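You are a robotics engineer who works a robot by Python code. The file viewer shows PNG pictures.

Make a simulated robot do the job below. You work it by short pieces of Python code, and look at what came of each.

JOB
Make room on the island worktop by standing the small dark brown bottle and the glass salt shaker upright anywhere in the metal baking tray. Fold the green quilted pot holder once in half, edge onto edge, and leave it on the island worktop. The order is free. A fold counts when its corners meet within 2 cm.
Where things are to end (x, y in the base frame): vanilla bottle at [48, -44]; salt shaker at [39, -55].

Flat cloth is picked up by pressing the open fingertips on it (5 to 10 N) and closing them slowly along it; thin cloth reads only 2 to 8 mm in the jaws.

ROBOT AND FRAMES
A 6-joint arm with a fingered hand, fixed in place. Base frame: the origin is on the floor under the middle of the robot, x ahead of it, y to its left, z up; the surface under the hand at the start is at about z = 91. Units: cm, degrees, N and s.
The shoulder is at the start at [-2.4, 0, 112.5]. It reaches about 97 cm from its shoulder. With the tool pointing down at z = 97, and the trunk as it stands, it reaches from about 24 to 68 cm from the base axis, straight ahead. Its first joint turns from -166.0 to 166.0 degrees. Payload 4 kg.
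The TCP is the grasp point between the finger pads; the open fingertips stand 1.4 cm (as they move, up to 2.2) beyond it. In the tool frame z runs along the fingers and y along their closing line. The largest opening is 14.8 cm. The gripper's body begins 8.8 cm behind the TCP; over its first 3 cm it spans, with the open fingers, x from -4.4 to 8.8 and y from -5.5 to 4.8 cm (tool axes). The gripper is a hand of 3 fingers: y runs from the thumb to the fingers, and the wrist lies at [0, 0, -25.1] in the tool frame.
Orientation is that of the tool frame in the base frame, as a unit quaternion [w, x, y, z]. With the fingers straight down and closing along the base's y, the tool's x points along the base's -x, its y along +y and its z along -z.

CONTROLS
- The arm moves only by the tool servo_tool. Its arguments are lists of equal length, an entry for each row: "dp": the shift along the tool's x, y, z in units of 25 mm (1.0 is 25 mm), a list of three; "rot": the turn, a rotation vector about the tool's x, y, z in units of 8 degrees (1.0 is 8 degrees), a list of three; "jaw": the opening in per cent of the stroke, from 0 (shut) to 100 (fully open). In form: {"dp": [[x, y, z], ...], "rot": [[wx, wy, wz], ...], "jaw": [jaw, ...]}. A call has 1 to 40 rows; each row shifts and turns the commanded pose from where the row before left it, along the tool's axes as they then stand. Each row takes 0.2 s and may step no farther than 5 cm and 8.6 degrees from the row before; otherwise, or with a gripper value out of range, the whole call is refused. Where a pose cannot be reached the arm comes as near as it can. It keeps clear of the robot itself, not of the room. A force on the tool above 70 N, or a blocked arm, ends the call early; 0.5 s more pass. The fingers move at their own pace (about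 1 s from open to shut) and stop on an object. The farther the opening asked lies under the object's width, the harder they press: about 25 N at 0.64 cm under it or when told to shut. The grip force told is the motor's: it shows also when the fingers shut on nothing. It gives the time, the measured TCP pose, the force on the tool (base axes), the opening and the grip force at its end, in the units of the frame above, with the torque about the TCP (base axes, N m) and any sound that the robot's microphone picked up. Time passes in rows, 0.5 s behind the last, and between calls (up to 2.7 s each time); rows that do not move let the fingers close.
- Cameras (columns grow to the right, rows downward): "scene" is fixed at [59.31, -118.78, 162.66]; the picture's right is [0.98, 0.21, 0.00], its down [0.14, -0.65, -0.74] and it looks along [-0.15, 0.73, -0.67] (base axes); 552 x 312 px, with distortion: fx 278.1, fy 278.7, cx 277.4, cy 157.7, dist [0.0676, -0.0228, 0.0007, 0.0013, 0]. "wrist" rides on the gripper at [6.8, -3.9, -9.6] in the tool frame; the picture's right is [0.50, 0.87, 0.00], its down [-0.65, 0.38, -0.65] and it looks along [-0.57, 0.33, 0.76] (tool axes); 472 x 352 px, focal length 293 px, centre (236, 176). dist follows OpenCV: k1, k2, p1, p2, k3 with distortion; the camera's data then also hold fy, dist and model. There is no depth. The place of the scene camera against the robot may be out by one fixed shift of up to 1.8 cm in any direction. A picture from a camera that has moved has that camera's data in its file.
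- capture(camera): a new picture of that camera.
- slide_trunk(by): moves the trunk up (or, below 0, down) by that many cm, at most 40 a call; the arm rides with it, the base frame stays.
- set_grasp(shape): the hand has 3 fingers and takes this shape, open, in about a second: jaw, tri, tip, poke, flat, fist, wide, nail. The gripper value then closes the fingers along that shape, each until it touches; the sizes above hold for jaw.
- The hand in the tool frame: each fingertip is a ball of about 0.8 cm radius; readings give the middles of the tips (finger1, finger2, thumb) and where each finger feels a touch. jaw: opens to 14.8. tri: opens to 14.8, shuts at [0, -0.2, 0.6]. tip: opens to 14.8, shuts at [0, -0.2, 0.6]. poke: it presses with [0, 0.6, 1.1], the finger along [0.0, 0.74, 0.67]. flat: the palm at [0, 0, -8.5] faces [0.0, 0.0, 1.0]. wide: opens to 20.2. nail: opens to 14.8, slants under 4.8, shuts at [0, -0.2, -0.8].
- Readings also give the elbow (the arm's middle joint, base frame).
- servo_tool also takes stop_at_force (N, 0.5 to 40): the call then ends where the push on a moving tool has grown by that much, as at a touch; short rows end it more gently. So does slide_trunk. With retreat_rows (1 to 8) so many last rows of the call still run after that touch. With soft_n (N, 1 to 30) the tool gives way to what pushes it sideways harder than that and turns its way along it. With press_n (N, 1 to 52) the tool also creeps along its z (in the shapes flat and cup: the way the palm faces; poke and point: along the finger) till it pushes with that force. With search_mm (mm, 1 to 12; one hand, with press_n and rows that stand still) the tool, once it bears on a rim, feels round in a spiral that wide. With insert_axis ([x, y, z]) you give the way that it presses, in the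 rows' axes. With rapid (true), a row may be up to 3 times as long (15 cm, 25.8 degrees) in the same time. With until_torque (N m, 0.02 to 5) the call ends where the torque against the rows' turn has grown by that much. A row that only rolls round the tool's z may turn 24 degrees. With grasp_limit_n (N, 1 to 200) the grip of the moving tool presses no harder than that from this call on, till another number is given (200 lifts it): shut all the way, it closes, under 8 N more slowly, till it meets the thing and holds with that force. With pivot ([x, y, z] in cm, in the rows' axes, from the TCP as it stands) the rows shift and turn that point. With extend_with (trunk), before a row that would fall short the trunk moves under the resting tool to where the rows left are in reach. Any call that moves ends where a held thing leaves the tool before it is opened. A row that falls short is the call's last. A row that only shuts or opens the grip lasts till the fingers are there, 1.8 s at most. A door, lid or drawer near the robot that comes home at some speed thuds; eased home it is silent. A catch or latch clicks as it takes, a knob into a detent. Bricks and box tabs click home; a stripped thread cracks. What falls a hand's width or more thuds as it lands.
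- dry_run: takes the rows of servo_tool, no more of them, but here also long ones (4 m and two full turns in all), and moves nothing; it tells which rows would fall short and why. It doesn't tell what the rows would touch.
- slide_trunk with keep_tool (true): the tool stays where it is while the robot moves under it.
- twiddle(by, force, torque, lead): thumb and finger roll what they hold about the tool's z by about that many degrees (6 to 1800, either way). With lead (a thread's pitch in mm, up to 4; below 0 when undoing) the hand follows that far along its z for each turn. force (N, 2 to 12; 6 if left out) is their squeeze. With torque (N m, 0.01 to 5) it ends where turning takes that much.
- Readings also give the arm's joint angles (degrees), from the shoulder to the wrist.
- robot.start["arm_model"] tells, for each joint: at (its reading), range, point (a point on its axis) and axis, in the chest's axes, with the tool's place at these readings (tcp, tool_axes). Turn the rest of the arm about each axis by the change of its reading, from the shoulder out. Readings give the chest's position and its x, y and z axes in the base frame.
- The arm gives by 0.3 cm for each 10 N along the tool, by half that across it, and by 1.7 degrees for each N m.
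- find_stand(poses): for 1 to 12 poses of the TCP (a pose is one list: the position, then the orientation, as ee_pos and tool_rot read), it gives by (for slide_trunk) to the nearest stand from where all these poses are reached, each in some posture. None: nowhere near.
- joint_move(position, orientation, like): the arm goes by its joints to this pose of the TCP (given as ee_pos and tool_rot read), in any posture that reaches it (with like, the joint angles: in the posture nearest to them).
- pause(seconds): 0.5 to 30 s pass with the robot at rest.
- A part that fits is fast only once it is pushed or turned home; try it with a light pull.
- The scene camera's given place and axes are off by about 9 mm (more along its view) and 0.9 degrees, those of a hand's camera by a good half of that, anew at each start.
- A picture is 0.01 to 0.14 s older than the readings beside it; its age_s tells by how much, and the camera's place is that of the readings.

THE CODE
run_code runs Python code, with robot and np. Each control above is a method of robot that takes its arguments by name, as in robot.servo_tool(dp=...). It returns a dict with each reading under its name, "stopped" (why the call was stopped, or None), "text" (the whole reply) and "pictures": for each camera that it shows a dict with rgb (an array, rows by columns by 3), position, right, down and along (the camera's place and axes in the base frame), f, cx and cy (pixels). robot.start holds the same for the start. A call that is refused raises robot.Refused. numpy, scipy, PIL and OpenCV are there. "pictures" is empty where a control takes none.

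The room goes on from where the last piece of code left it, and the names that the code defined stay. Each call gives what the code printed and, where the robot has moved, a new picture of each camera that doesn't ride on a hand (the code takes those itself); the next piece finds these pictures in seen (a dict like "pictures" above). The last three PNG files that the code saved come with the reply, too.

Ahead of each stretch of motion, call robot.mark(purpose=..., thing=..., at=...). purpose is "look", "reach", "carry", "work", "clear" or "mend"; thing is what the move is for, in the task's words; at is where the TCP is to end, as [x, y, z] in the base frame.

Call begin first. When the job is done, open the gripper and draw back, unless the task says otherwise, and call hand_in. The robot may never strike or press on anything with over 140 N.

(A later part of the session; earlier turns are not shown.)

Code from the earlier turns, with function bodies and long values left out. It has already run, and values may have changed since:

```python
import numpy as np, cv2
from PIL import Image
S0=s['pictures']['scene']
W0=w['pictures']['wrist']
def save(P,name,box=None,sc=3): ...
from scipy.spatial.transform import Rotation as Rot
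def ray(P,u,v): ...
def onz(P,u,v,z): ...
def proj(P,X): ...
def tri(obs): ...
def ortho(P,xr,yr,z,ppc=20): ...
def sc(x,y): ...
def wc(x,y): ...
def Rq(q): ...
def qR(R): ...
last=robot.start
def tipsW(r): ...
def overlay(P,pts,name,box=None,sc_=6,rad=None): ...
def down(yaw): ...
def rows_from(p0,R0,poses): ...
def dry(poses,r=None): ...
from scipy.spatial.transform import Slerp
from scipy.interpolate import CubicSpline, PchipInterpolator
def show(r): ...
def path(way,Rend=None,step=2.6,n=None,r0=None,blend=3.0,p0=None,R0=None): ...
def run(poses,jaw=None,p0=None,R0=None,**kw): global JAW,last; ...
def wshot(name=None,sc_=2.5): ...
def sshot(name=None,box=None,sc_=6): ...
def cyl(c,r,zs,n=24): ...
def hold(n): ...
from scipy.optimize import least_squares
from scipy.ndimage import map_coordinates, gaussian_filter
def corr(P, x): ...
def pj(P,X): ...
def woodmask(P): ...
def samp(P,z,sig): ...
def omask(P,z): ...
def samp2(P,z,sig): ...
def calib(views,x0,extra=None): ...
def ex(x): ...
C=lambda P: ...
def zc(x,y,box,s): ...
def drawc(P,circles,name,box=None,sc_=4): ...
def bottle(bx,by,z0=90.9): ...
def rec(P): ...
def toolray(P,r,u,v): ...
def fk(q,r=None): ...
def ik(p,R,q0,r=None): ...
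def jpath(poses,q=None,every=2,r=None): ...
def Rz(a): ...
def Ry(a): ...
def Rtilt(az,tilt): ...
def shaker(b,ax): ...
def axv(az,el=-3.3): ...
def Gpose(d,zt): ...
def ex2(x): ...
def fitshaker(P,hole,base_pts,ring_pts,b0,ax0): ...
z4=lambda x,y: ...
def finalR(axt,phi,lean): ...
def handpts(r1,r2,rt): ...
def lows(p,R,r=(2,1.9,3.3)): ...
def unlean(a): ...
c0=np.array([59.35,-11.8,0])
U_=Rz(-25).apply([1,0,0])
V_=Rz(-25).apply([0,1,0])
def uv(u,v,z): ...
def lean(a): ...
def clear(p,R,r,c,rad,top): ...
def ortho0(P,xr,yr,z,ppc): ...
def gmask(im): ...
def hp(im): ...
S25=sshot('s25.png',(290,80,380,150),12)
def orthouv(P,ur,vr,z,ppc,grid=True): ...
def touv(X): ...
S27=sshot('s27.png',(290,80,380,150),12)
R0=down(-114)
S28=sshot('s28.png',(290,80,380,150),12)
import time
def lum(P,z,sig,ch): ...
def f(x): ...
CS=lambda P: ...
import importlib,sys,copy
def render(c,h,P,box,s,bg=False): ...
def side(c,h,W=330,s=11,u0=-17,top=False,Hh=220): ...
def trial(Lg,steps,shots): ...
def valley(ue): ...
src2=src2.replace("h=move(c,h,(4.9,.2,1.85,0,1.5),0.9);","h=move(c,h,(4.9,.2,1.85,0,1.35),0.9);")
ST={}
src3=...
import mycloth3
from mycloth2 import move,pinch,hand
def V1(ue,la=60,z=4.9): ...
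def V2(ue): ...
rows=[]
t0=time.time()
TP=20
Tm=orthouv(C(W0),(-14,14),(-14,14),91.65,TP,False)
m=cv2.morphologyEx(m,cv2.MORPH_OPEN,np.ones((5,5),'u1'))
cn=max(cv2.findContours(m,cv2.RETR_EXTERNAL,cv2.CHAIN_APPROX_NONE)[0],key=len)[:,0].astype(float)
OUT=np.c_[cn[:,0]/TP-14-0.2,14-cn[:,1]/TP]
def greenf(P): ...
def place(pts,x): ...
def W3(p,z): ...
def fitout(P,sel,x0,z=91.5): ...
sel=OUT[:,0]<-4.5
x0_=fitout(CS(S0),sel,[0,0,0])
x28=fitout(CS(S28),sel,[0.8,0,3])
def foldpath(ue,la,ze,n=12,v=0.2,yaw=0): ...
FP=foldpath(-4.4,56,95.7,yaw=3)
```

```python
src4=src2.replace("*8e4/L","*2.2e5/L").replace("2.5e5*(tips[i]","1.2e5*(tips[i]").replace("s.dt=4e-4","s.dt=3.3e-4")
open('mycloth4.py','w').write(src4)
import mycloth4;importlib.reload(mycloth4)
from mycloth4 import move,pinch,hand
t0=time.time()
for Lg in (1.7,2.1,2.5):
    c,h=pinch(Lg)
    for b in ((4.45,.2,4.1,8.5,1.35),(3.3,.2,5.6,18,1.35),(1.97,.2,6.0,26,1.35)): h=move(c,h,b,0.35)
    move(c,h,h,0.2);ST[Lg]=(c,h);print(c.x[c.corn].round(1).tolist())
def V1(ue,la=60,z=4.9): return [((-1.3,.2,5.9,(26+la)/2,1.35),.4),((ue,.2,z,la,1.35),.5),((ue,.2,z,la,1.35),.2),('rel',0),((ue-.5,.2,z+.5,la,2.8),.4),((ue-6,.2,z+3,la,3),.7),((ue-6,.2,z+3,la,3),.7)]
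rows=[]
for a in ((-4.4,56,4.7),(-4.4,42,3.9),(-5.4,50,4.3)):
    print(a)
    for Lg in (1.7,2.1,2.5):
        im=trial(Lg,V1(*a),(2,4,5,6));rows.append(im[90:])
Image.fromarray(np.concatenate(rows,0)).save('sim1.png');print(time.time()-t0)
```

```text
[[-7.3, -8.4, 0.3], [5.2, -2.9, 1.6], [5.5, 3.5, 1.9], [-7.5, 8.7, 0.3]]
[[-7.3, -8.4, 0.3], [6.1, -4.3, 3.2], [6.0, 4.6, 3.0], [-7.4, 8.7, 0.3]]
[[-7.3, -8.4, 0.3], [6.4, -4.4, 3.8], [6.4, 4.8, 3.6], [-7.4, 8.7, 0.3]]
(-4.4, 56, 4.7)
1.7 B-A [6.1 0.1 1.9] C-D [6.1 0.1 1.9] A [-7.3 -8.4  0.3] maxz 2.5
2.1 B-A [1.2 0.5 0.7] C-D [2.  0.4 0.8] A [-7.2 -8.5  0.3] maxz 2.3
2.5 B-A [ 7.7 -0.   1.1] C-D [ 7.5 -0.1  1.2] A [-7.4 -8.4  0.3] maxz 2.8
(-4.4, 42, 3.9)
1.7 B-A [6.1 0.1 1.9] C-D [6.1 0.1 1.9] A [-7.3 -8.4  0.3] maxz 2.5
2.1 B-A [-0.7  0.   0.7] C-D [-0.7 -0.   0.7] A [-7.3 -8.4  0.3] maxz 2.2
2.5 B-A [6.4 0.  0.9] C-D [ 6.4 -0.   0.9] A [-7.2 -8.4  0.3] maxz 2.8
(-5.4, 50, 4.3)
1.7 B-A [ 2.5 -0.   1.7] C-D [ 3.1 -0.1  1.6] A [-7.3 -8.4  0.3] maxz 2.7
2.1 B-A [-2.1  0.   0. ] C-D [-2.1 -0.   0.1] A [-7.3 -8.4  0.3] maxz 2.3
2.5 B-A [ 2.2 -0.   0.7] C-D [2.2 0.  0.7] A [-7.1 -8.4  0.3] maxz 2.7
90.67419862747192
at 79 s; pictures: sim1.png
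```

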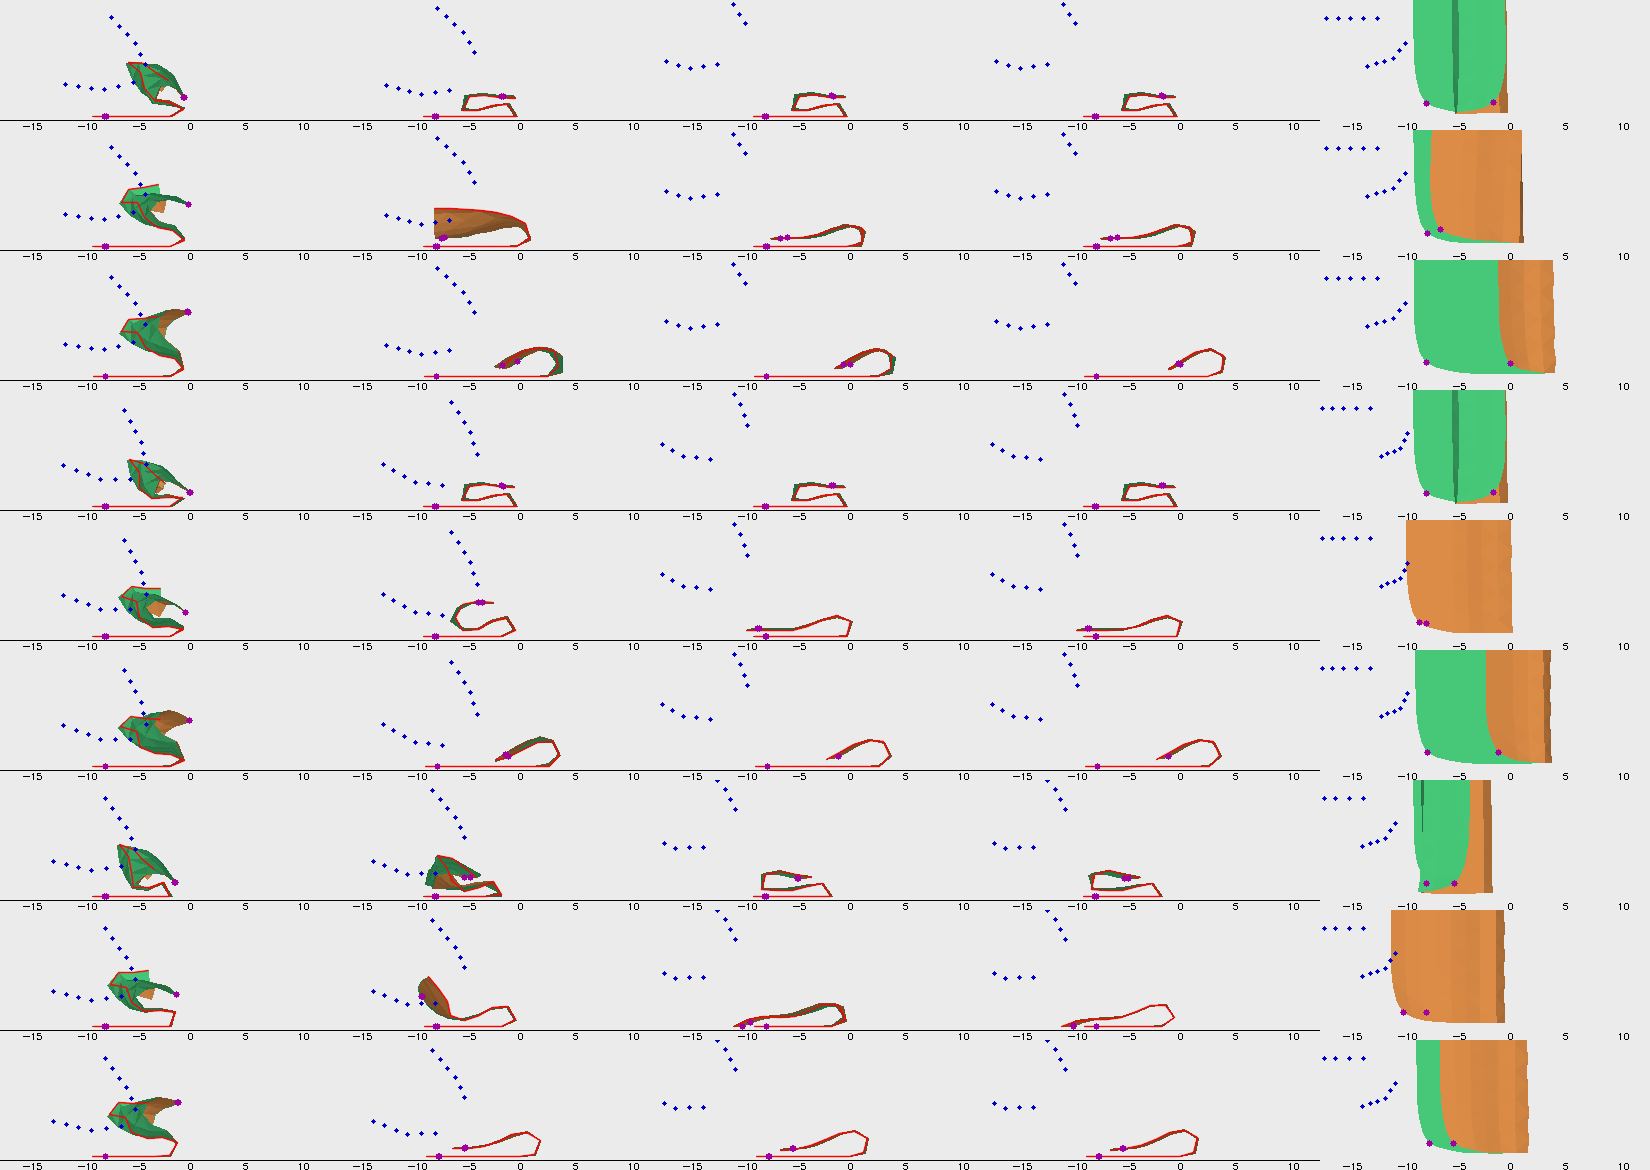

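```python
FP=foldpath(-4.6,48,95.3,n=15,v=-0.2,yaw=3.5);q=jpath(FP,every=3)
print(lows(*FP[-1],(1.4,1.4,1.4))-91)
robot.mark(purpose="work",thing="green quilted pot holder",at=list(FP[-1][0]))
r=run(FP,jaw=0);print(r['joint angles'],touv(r['ee_pos']))
W29=wshot('w29.png',3);S29=sshot('s29.png',(285,80,375,150),12)
```

```text
0 [ 61.  -12.3  97.1] [  8.  30.  96. -18.  22.  32.] 0.0
3 [ 59.9 -11.9  97.1] [  7.  27. 103. -34.  14.  47.] 0.0
6 [ 58.4 -11.3  96.8] [  7.  25. 110. -74.  10.  87.] 0.0
9 [ 56.8 -10.7  96.3] [   6.   24.  116. -125.   12.  138.] 0.0
12 [ 55.6 -10.2  95.6] [   5.   24.  122. -146.   20.  159.] 0.0
14 [ 55.1 -10.   95.3] [   5.   25.  125. -151.   26.  165.] 0.0
[ 3.4   5.51  8.1   3.43  5.59  8.21  1.86  1.76  2.62  6.19  5.54 15.53]
{'stopped': None, 'time_s': 82.9, 'ee_pos': [55.14, -10.24, 95.21], 'tool_rot': [0.337, 0.752, 0.519, 0.228], 'ft_force': [0.2, -0.2, 0.4], 'torque': [0.01, 0.08, -0.04], 'finger_gap': 2.51, 'grasp_force': 25.3, 'fingertips': [[1.21, 1.01, 0.33], [-1.23, 0.86, 0.43], [0.0, -1.2, 0.09]]}
{"joints allow a turn about the tool's z of": [0.0, -340.0]}
[4.9, 24.5, 0.0, 124.5, -152.2, 25.9, 165.7] [[-4.47 -0.37 95.21]]
at 83 s; pictures: scene, w29.png, s29.png
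```

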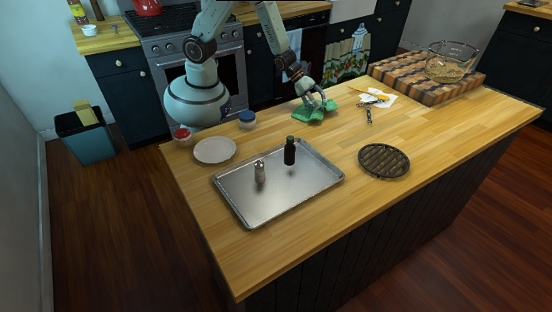

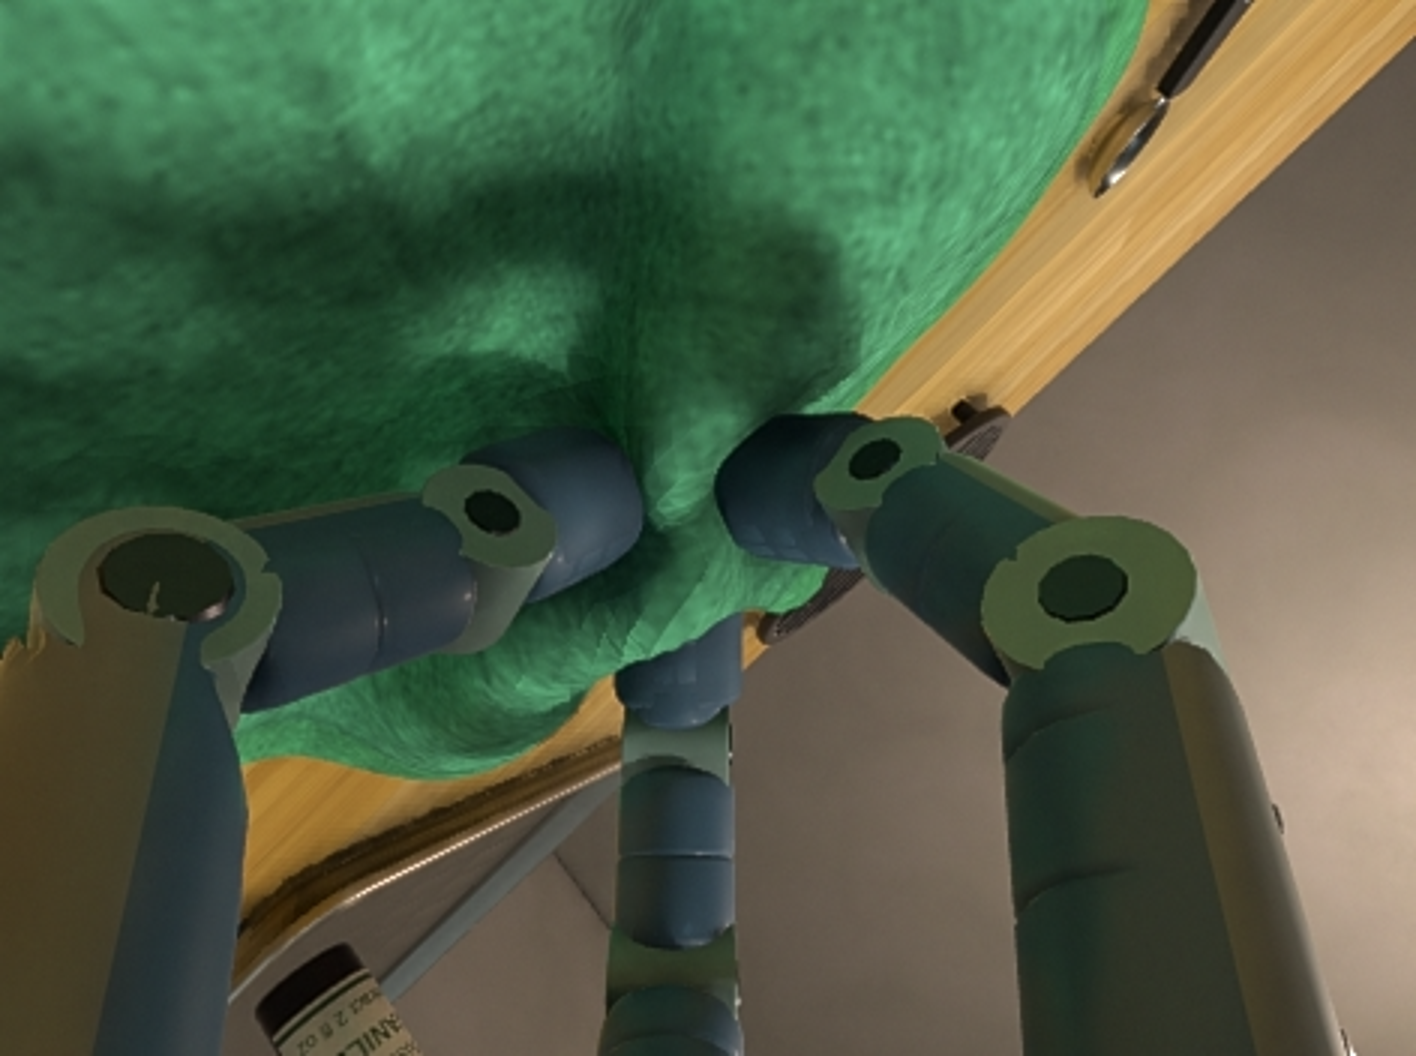

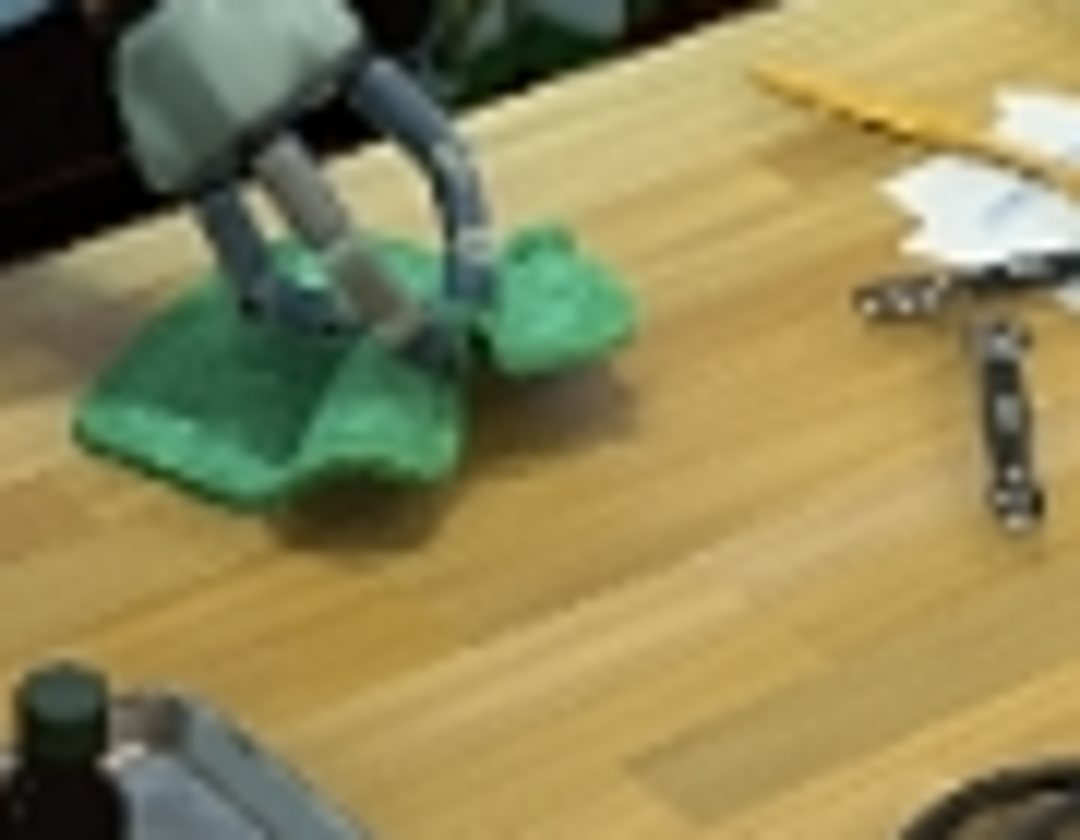

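```python
x29=fitout(CS(S29),sel,[-5.5,0,6]);print(x29)
t0=time.time();rows=[];row=[]
for Lg,mu in ((2.5,.12),(3.0,.2),(3.0,.3),(3.6,.3)):
    c,h=pinch(Lg);c.mu=mu
    for b in ((4.45,.2,4.1,8.5,1.35),(3.3,.2,5.6,18,1.35),(1.97,.2,6.0,26,1.35)): h=move(c,h,b,0.35)
    move(c,h,h,0.2);a=render(c,h,CS(S28),(288,92,353,135),6,True);A0=c.x[0].copy()
    for b in ((-1.3,0,5.8,37,1.35),(-4.47,-.37,4.2,48,1.35)): h=move(c,h,b,0.6)
    move(c,h,h,0.2);ST[Lg,mu]=(c,h);print(Lg,mu,A0.round(1),c.x[0].round(1))
    row.append(np.concatenate([a,render(c,h,CS(S29),(288,92,353,135),6,True),render(c,h,CS(S29),(288,92,353,135),6),side(c,h,390)],0))
Image.fromarray(np.concatenate(row,1)).save('sim.png');print(time.time()-t0)
```

```text
[-5.7  -0.3   6.02]
2.5 0.12 [-7.4 -8.4  0.3] [-14.6  -8.7   0.3]
3.0 0.2 [-7.3 -8.4  0.3] [-14.6  -8.7   0.3]
3.0 0.3 [-7.4 -8.4  0.3] [-9.  -8.3  0.3]
3.6 0.3 [-4.8  2.6  4.3] [-9.6 -4.1  2.9]
45.74565863609314
at 83 s; pictures: sim.png
```

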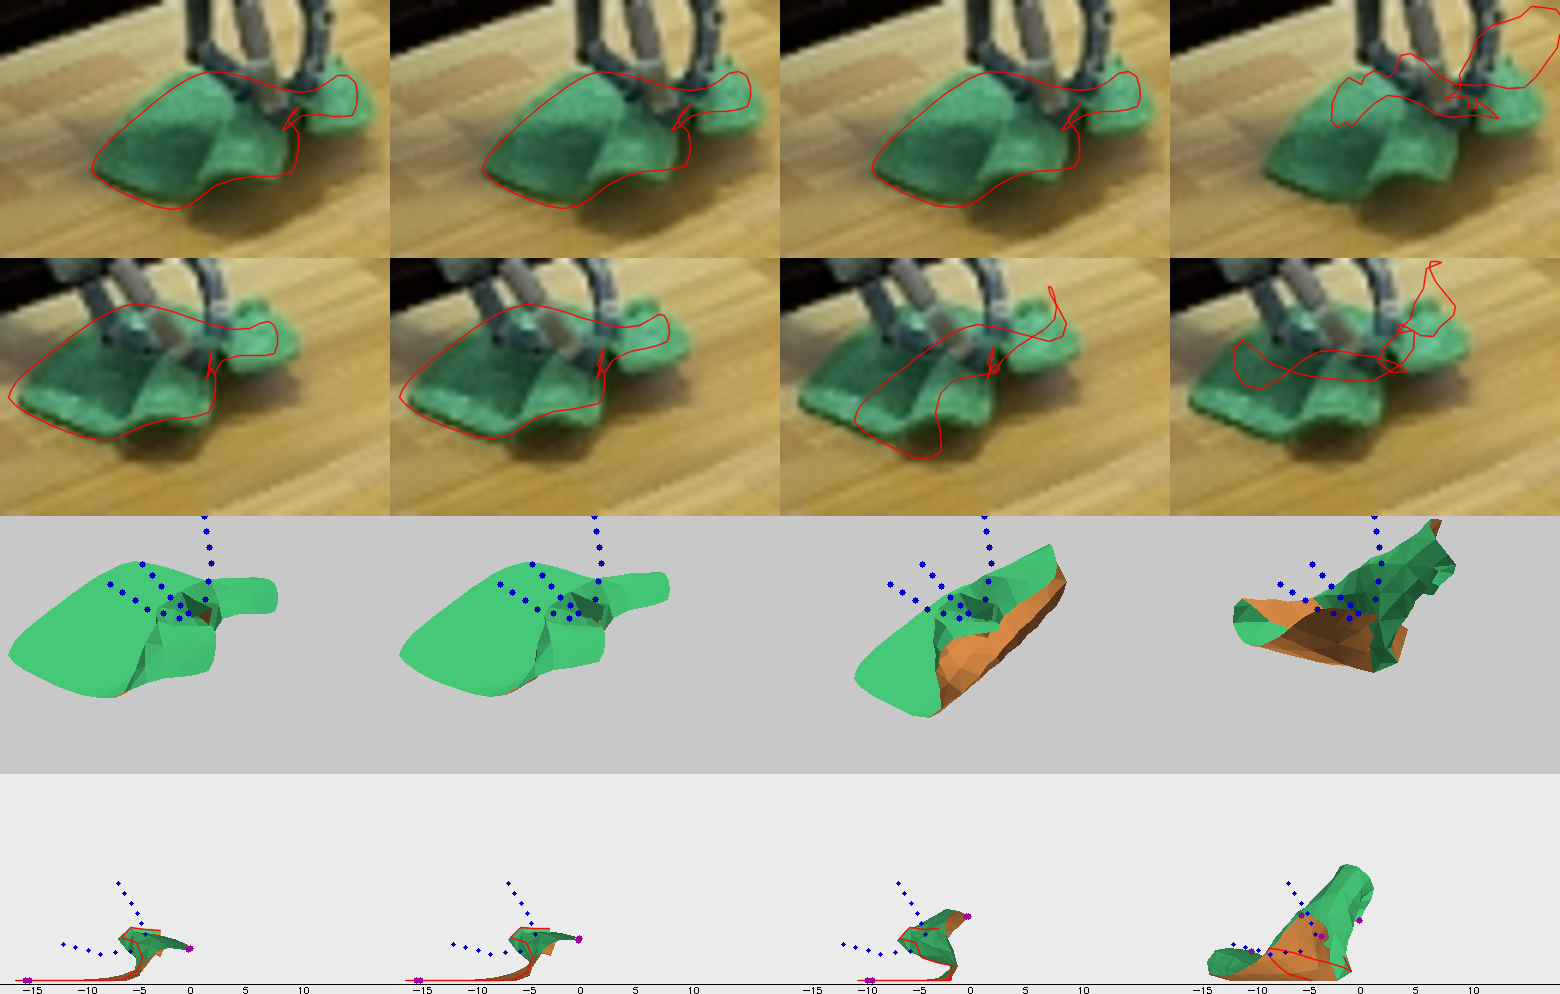

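```python
c,h=None,None
def pinch2(Lg,mu):
    c=mycloth4.Cloth(Lg,u0=-1.7,mu=mu);c.dt=2e-4;h=(5.1,.2,1.85,0,4.2);c.attach(hand(*h)[3]+[0,0,-1.2])
    P=c.W@c.x;c.pj=np.nonzero(np.hypot(P[:,0]-5.1,P[:,1]-.2)<2.2)[0]
    h=move(c,h,(5.1,.2,1.85,0,3.7),0.3,push=900);h=move(c,h,(4.9,.2,1.85,0,1.35),0.8);return c,h
c,h=pinch2(3.5,.3)
for b in ((4.45,.2,4.1,8.5,1.35),(3.3,.2,5.6,18,1.35),(1.97,.2,6.0,26,1.35),(-1.3,0,5.8,37,1.35),(-4.47,-.37,4.2,48,1.35)): h=move(c,h,b,0.4)
move(c,h,h,0.2);ST[3.5,.3]=(c,h);print(c.x[0])
mount=[((-3.5,0,11,60,1.35),.5),((-2,0,16,72,1.35),.6),((-4,0,12,72,1.35),.5),((-5.5,0,8,60,1.35),.5),((-4.5,0,6,30,1.35),.5),((-2,0,4.2,8,1.35),.5),((0,0,2.8,0,1.35),.5),((2.6,0,2.5,0,4.1),.6),('rel',0),((2.6,0,8,0,4.1),.5),((2.6,0,8,0,4.1),.6)]
rows=[];t0=time.time()
for k in ((2.5,.12),(3.0,.2),(3.5,.3)):
    im=trial(k,mount,(0,1,2,3,4,5,6,7,10));rows+=[im[:,:1650],im[:,1650:]]
Image.fromarray(np.concatenate(rows,0)).save('sim2.png');print(time.time()-t0)
```

```text
[ -7.48 -11.68   9.52]
(2.5, 0.12) B-A [12.4  4.8 -2.8] C-D [ 4.1 16.6 -0. ] A [ -5.6 -10.2   3.9] maxz 5.4
(3.0, 0.2) B-A [-17.4   0.    0. ] C-D [-17.4   0.    0. ] A [ 9.2 -8.6  0.3] maxz 0.3
(3.5, 0.3) B-A [-2.9  3.3  6.3] C-D [-7.  11.7  1.2] A [-4.3 -6.6  1.5] maxz 7.9
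44.41907358169556
at 83 s; pictures: sim2.png
```

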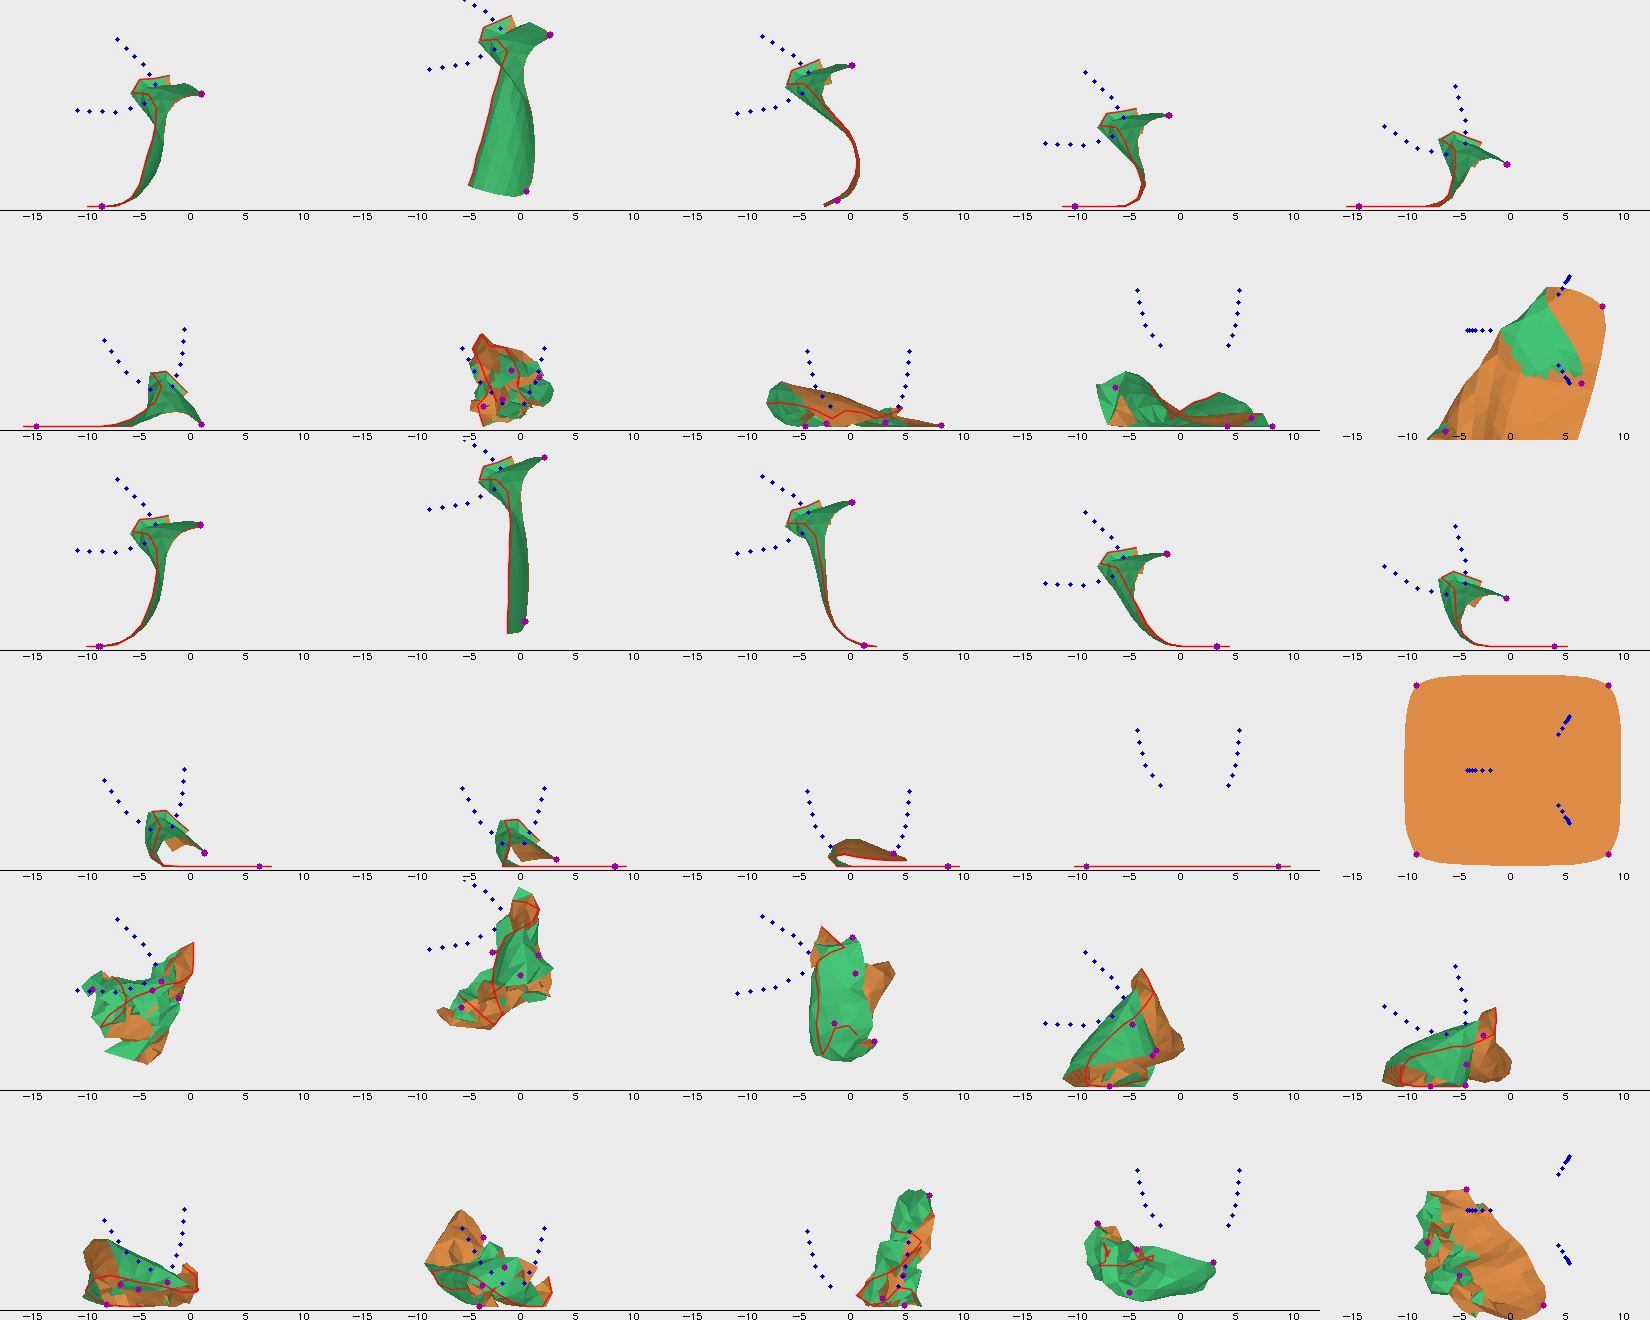

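```python
c1=np.array([56.0,-13.5,0]);AZ=-38.0
def fr(az): return Rz(az).apply([1,0,0]),Rz(az).apply([0,1,0])
U1,V1_=fr(AZ)
def pose(u,v,z,la,dyaw=0): return c1+U1*u+V1_*v+[0,0,z],Rz(AZ+dyaw)*Ry(-la)*down(-89)
def chain(keys,ns,r0=None):
    r0=r0 or last
    P=[np.array(r0['ee_pos'])]+[k[0] for k in keys];Rs=Rot.concatenate([Rq(r0['tool_rot'])]+[k[1] for k in keys]);T=np.r_[0,np.cumsum(ns)]
    sp_=CubicSpline(T,np.array(P),bc_type='clamped') if len(keys)==1 else PchipInterpolator(T,np.array(P))
    N=T[-1];t=np.arange(1,N+1)/N
    if len(keys)>1: t=0.6*t+0.4*t*t*(3-2*t)
    sl=Slerp(T,Rs);tt=t*N
    return [(sp_(a),sl(min(a if len(keys)>1 else N*(lambda x:.5*x+.5*x*x*(3-2*x))(a/N),N))) for a in tt]
LP=chain([pose(-1.2,1.2,101,56,8),pose(0,0,107.3,70)],[6,7])
q=jpath(LP,every=2);print(dry(LP))
q=jpath([pose(-3,0,103,70),pose(-4.5,0,99,60),pose(-4.2,0,98,45),pose(-3.5,0,97,30),pose(-2,0,96,15),pose(0,0,95,0),pose(0,0,94,-25)],q,every=1)
```

```text
0 [ 55.2 -10.4  95.9] [   5.   24.  125. -150.   27.  165.] 0.0
2 [ 55.5 -10.9  97.7] [   4.   23.  125. -145.   29.  161.] 0.0
4 [ 55.7 -11.5  99.8] [   3.   21.  125. -138.   32.  158.] 0.0
6 [ 55.8 -12.1 102. ] [   1.   20.  125. -134.   36.  156.] 0.0
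8 [ 55.9 -12.7 104.1] [   0.   19.  125. -131.   41.  155.] 0.0
10 [ 56.  -13.1 106. ] [  -1.   19.  125. -130.   46.  155.] 0.0
12 [ 56.  -13.5 107.3] [  -2.   19.  125. -128.   50.  155.] 0.0
every row is in reach
fingertips at the last pose, as now bent (base frame): [[57.2, -12.9, 108.2], [55.6, -14.8, 108.1], [55.6, -13.2, 106.2]]
0 [ 53.6 -11.7 103. ] [  -4.   23.  130. -130.   57.  163.] 0.0
1 [ 52.5 -10.7  99. ] [  -4.   23.  129. -127.   47.  160.] 0.0
2 [ 52.7 -10.9  98. ] [  -0.   20.  123. -107.   27.  137.] 0.0
3 [ 53.2 -11.3  97. ] [  5.  22. 113. -52.  20.  79.] 0.0
4 [ 54.4 -12.3  96. ] [  9.  28.  98. -11.  34.  36.] 0.0
5 [ 56.  -13.5  95. ] [13. 38. 79.  2. 56. 23.] 0.0
6 [ 56.  -13.5  94. ] [17. 59. 43. 11. 95. 18.] 0.0
at 83 s; pictures: scene
```

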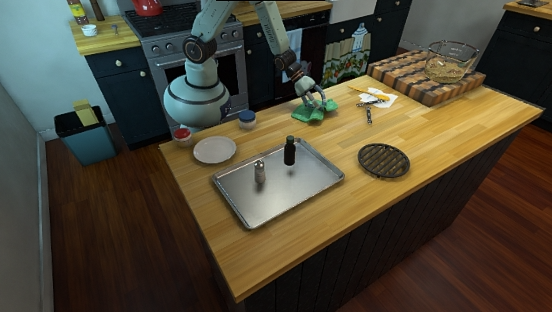

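```python
LP=chain([pose(-1.2,1.2,101,51,8),pose(0,0,107.3,60)],[6,7])
robot.mark(purpose="work",thing="green quilted pot holder",at=list(LP[-1][0]))
r=run(LP,jaw=0);print(r['joint angles'])
W30=wshot('w30.png',3);S30=sshot('s30.png',(280,55,380,145),11)
```

```text
{'stopped': None, 'time_s': 85.7, 'ee_pos': [55.85, -13.33, 107.43], 'tool_rot': [0.453, 0.775, 0.386, 0.215], 'ft_force': [0.1, 0.0, -0.2], 'torque': [0.04, 0.1, 0.02], 'finger_gap': 2.47, 'grasp_force': 24.7, 'fingertips': [[1.28, 0.84, 0.4], [-1.21, 1.02, 0.52], [0.0, -1.2, 0.09]]}
{"joints allow a turn about the tool's z of": [30.0, -310.0]}
[-0.2, 15.0, 0.0, 121.6, -116.0, 36.7, 141.7]
at 87 s; pictures: scene, w30.png, s30.png
```

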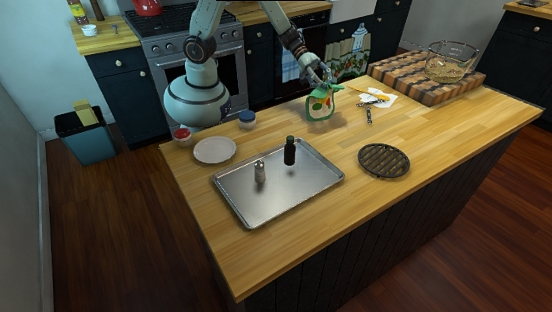

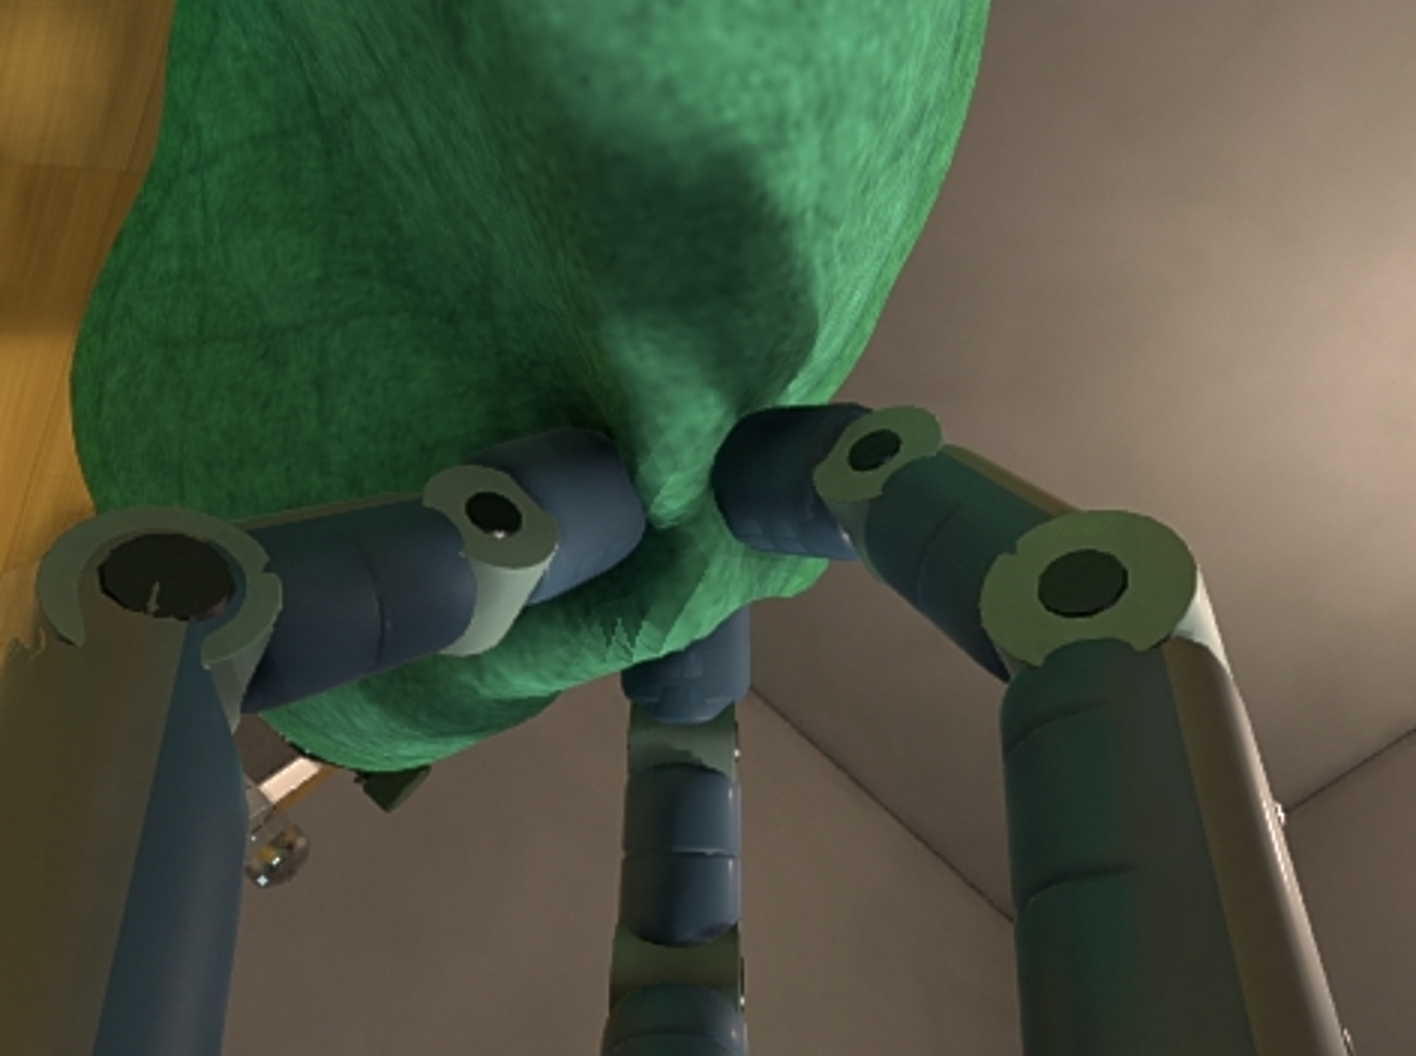

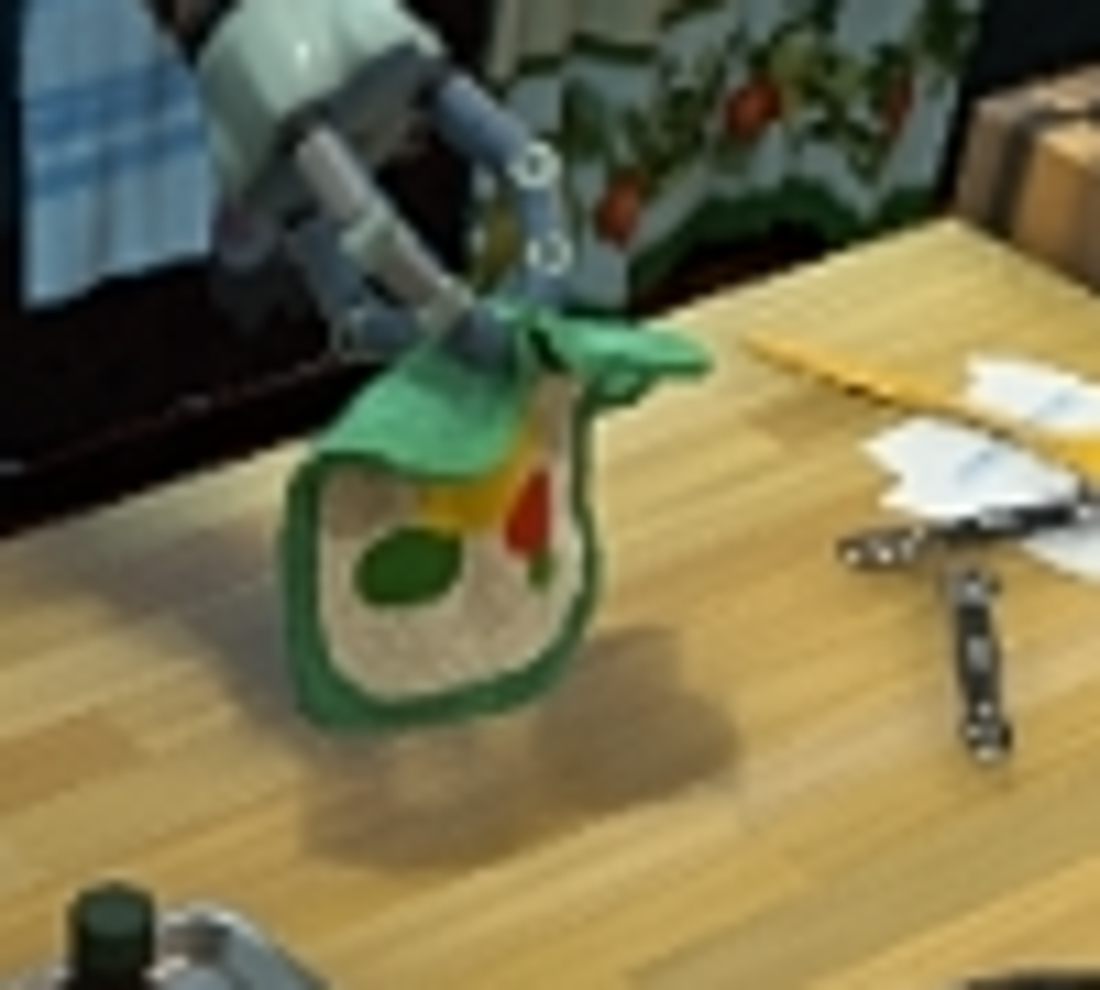

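```python
W30=wshot('w30.png',2.5);S30=sshot()
def tou1(X): X=np.atleast_2d(X)-c1;return np.stack([X@U1,X@V1_,X[:,2]],1)
box=(295,75,355,135);s=18
im=np.array(Image.fromarray(S30['rgb']).crop(box).resize((60*s,60*s),Image.BICUBIC))
g=gmask(W30['rgb'])
for v in (0,25,50,75,100,125,150,168):
    u=np.nonzero(g[v])[0].min();o,d=ray(C(W30),u,v);ts=np.arange(6,26,1.);X=o+d*ts[:,None];q=((pj(CS(S30),X)+.5-box[:2])*s).astype(int)
    for t,qq in zip(ts,q):
        cv2.circle(im,tuple(int(k) for k in qq),2,(255,0,0),-1)
        if t%4==0: cv2.putText(im,'%d:%d'%(v,t),tuple(int(k) for k in qq),0,.4,(255,255,255),1)
    print(v,u,tou1(o+d*np.array([10,14,18,22.])[:,None]).round(1).tolist())
Image.fromarray(im).save('a.png')
```

```text
0 66 [[-4.4, 4.3, 101.6], [-2.0, 2.9, 98.8], [0.5, 1.5, 95.9], [3.0, 0.1, 93.1]]
25 61 [[-4.6, 3.7, 101.8], [-2.2, 2.1, 99.0], [0.2, 0.5, 96.3], [2.6, -1.2, 93.5]]
50 57 [[-4.8, 3.1, 102.0], [-2.4, 1.3, 99.3], [-0.1, -0.6, 96.7], [2.2, -2.5, 94.0]]
75 45 [[-5.1, 2.5, 102.2], [-3.0, 0.4, 99.6], [-0.8, -1.8, 97.0], [1.4, -3.9, 94.4]]
100 32 [[-5.6, 1.8, 102.4], [-3.5, -0.5, 99.8], [-1.5, -2.9, 97.3], [0.5, -5.2, 94.8]]
125 25 [[-5.9, 1.3, 102.7], [-4.0, -1.3, 100.3], [-2.1, -3.9, 97.8], [-0.2, -6.5, 95.4]]
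150 26 [[-6.1, 0.8, 103.1], [-4.3, -2.0, 100.8], [-2.5, -4.8, 98.6], [-0.7, -7.6, 96.4]]
168 31 [[-6.2, 0.5, 103.4], [-4.4, -2.5, 101.4], [-2.6, -5.4, 99.3], [-0.9, -8.3, 97.2]]
at 87 s; pictures: w30.png, a.png
```

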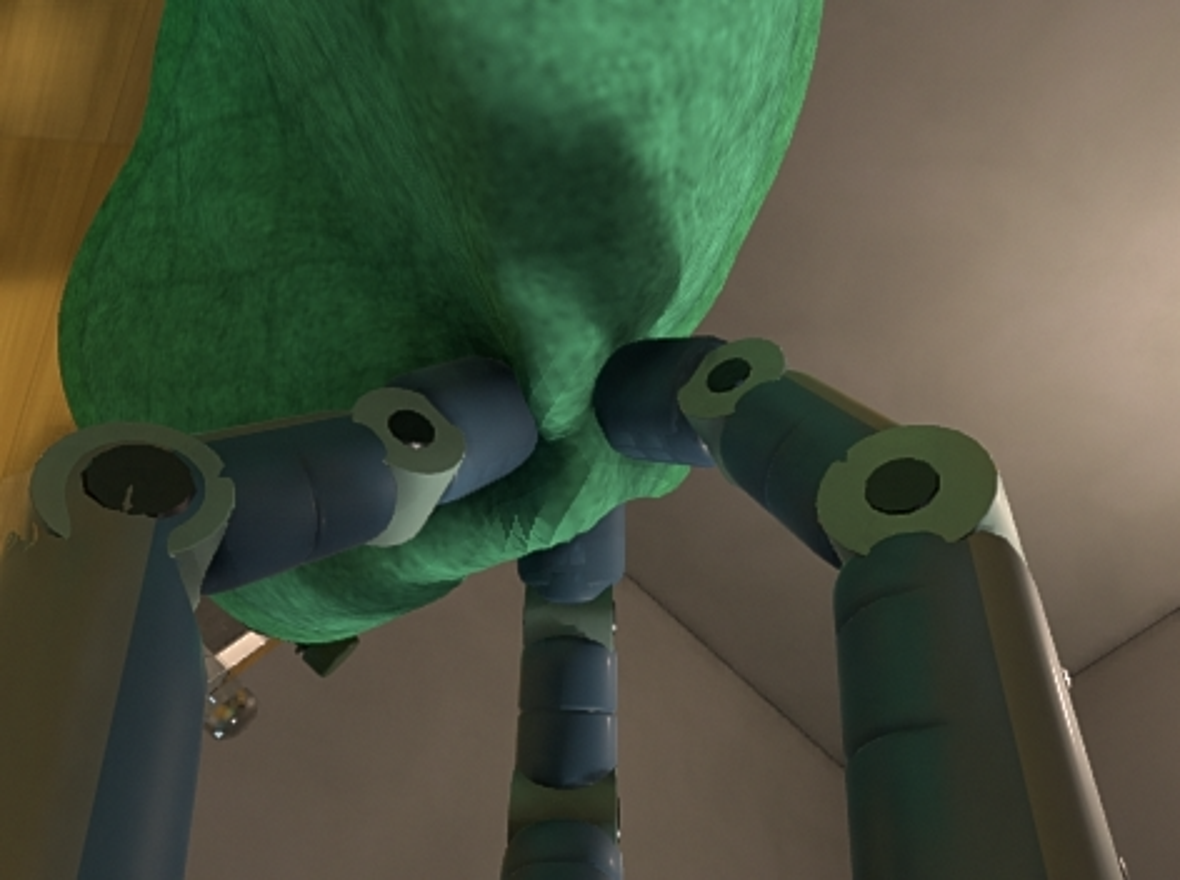

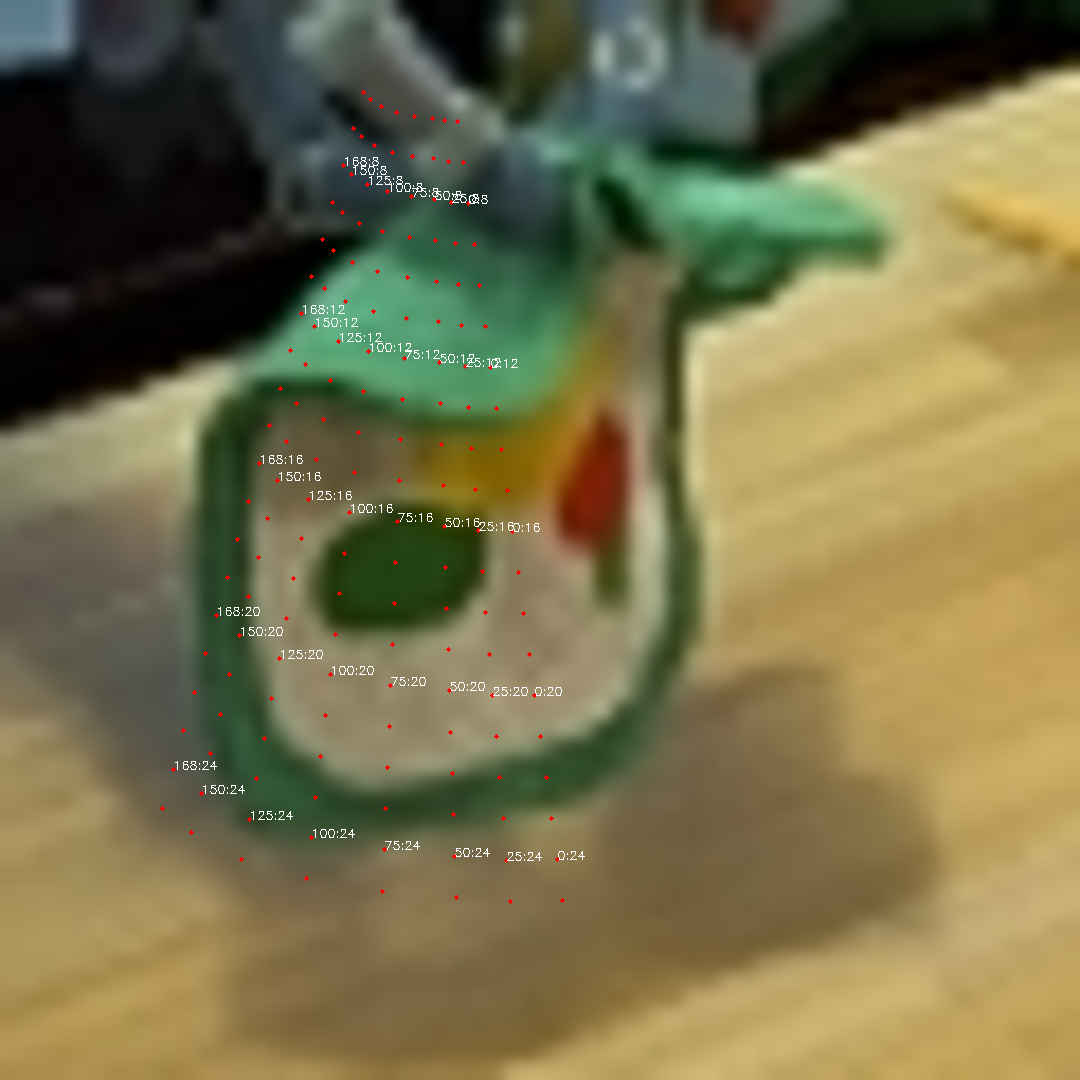

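```python
src5=src4.replace("c=(s.kb*(th+0.002*(th-s.th)/s.dt*0.3))[:,None]","c=(s.kb*(th+0.0002*(th-s.th)/s.dt))[:,None]").replace("N1/=a1[:,None];N2/=a2[:,None]","N1/=np.maximum(a1,0.5)[:,None];N2/=np.maximum(a2,0.5)[:,None]").replace("s.dt=3.3e-4","s.dt=2.5e-4;s.rig=None")
src5=src5.replace("            if push:","            if s.rig is not None: F[s.rig[0]]+=s.rig[2]*(tips.mean(0)+s.rig[1]@R.T-x[s.rig[0]])\n            if push:")
open('mycloth5.py','w').write(src5)
import mycloth5;importlib.reload(mycloth5)
from mycloth5 import move,pinch,hand
def rigid(c,h,k=1.5e4):
    _,_,R,tips=hand(*h);o=tips.mean(0);idx=np.nonzero(np.linalg.norm(c.x-o,axis=1)<2.0)[0];c.rig=(idx,(c.x[idx]-o)@R,k);return len(idx)
t0=time.time();row=[]
for Lg,mu in ((2.4,.15),(3.0,.25)):
    c,h=pinch(Lg);c.mu=mu
    for b in ((3.3,.2,5.6,10,1.35),): h=move(c,h,b,0.6)
    print(rigid(c,h))
    for b in ((0,0,11,45,1.35),(0,0,16.4,60,1.35),(0,0,16.4,60,1.35)): h=move(c,h,b,0.5)
    ST[Lg,'h']=(c,h);print(c.x[[0,7,14]].round(1));row.append(side(c,h))
Image.fromarray(np.concatenate(row,1)).save('sim.png');print(time.time()-t0)
```

```text
15
[[ 1.7 -7.1  2.1]
 [-2.8  0.   2.4]
 [ 1.9  7.   2.1]]
15
[[ 2.  -8.4  2.7]
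 [ 0.5  0.   1.7]
 [ 2.1  8.4  2.7]]
23.40302348136902
at 87 s; pictures: sim.png
```

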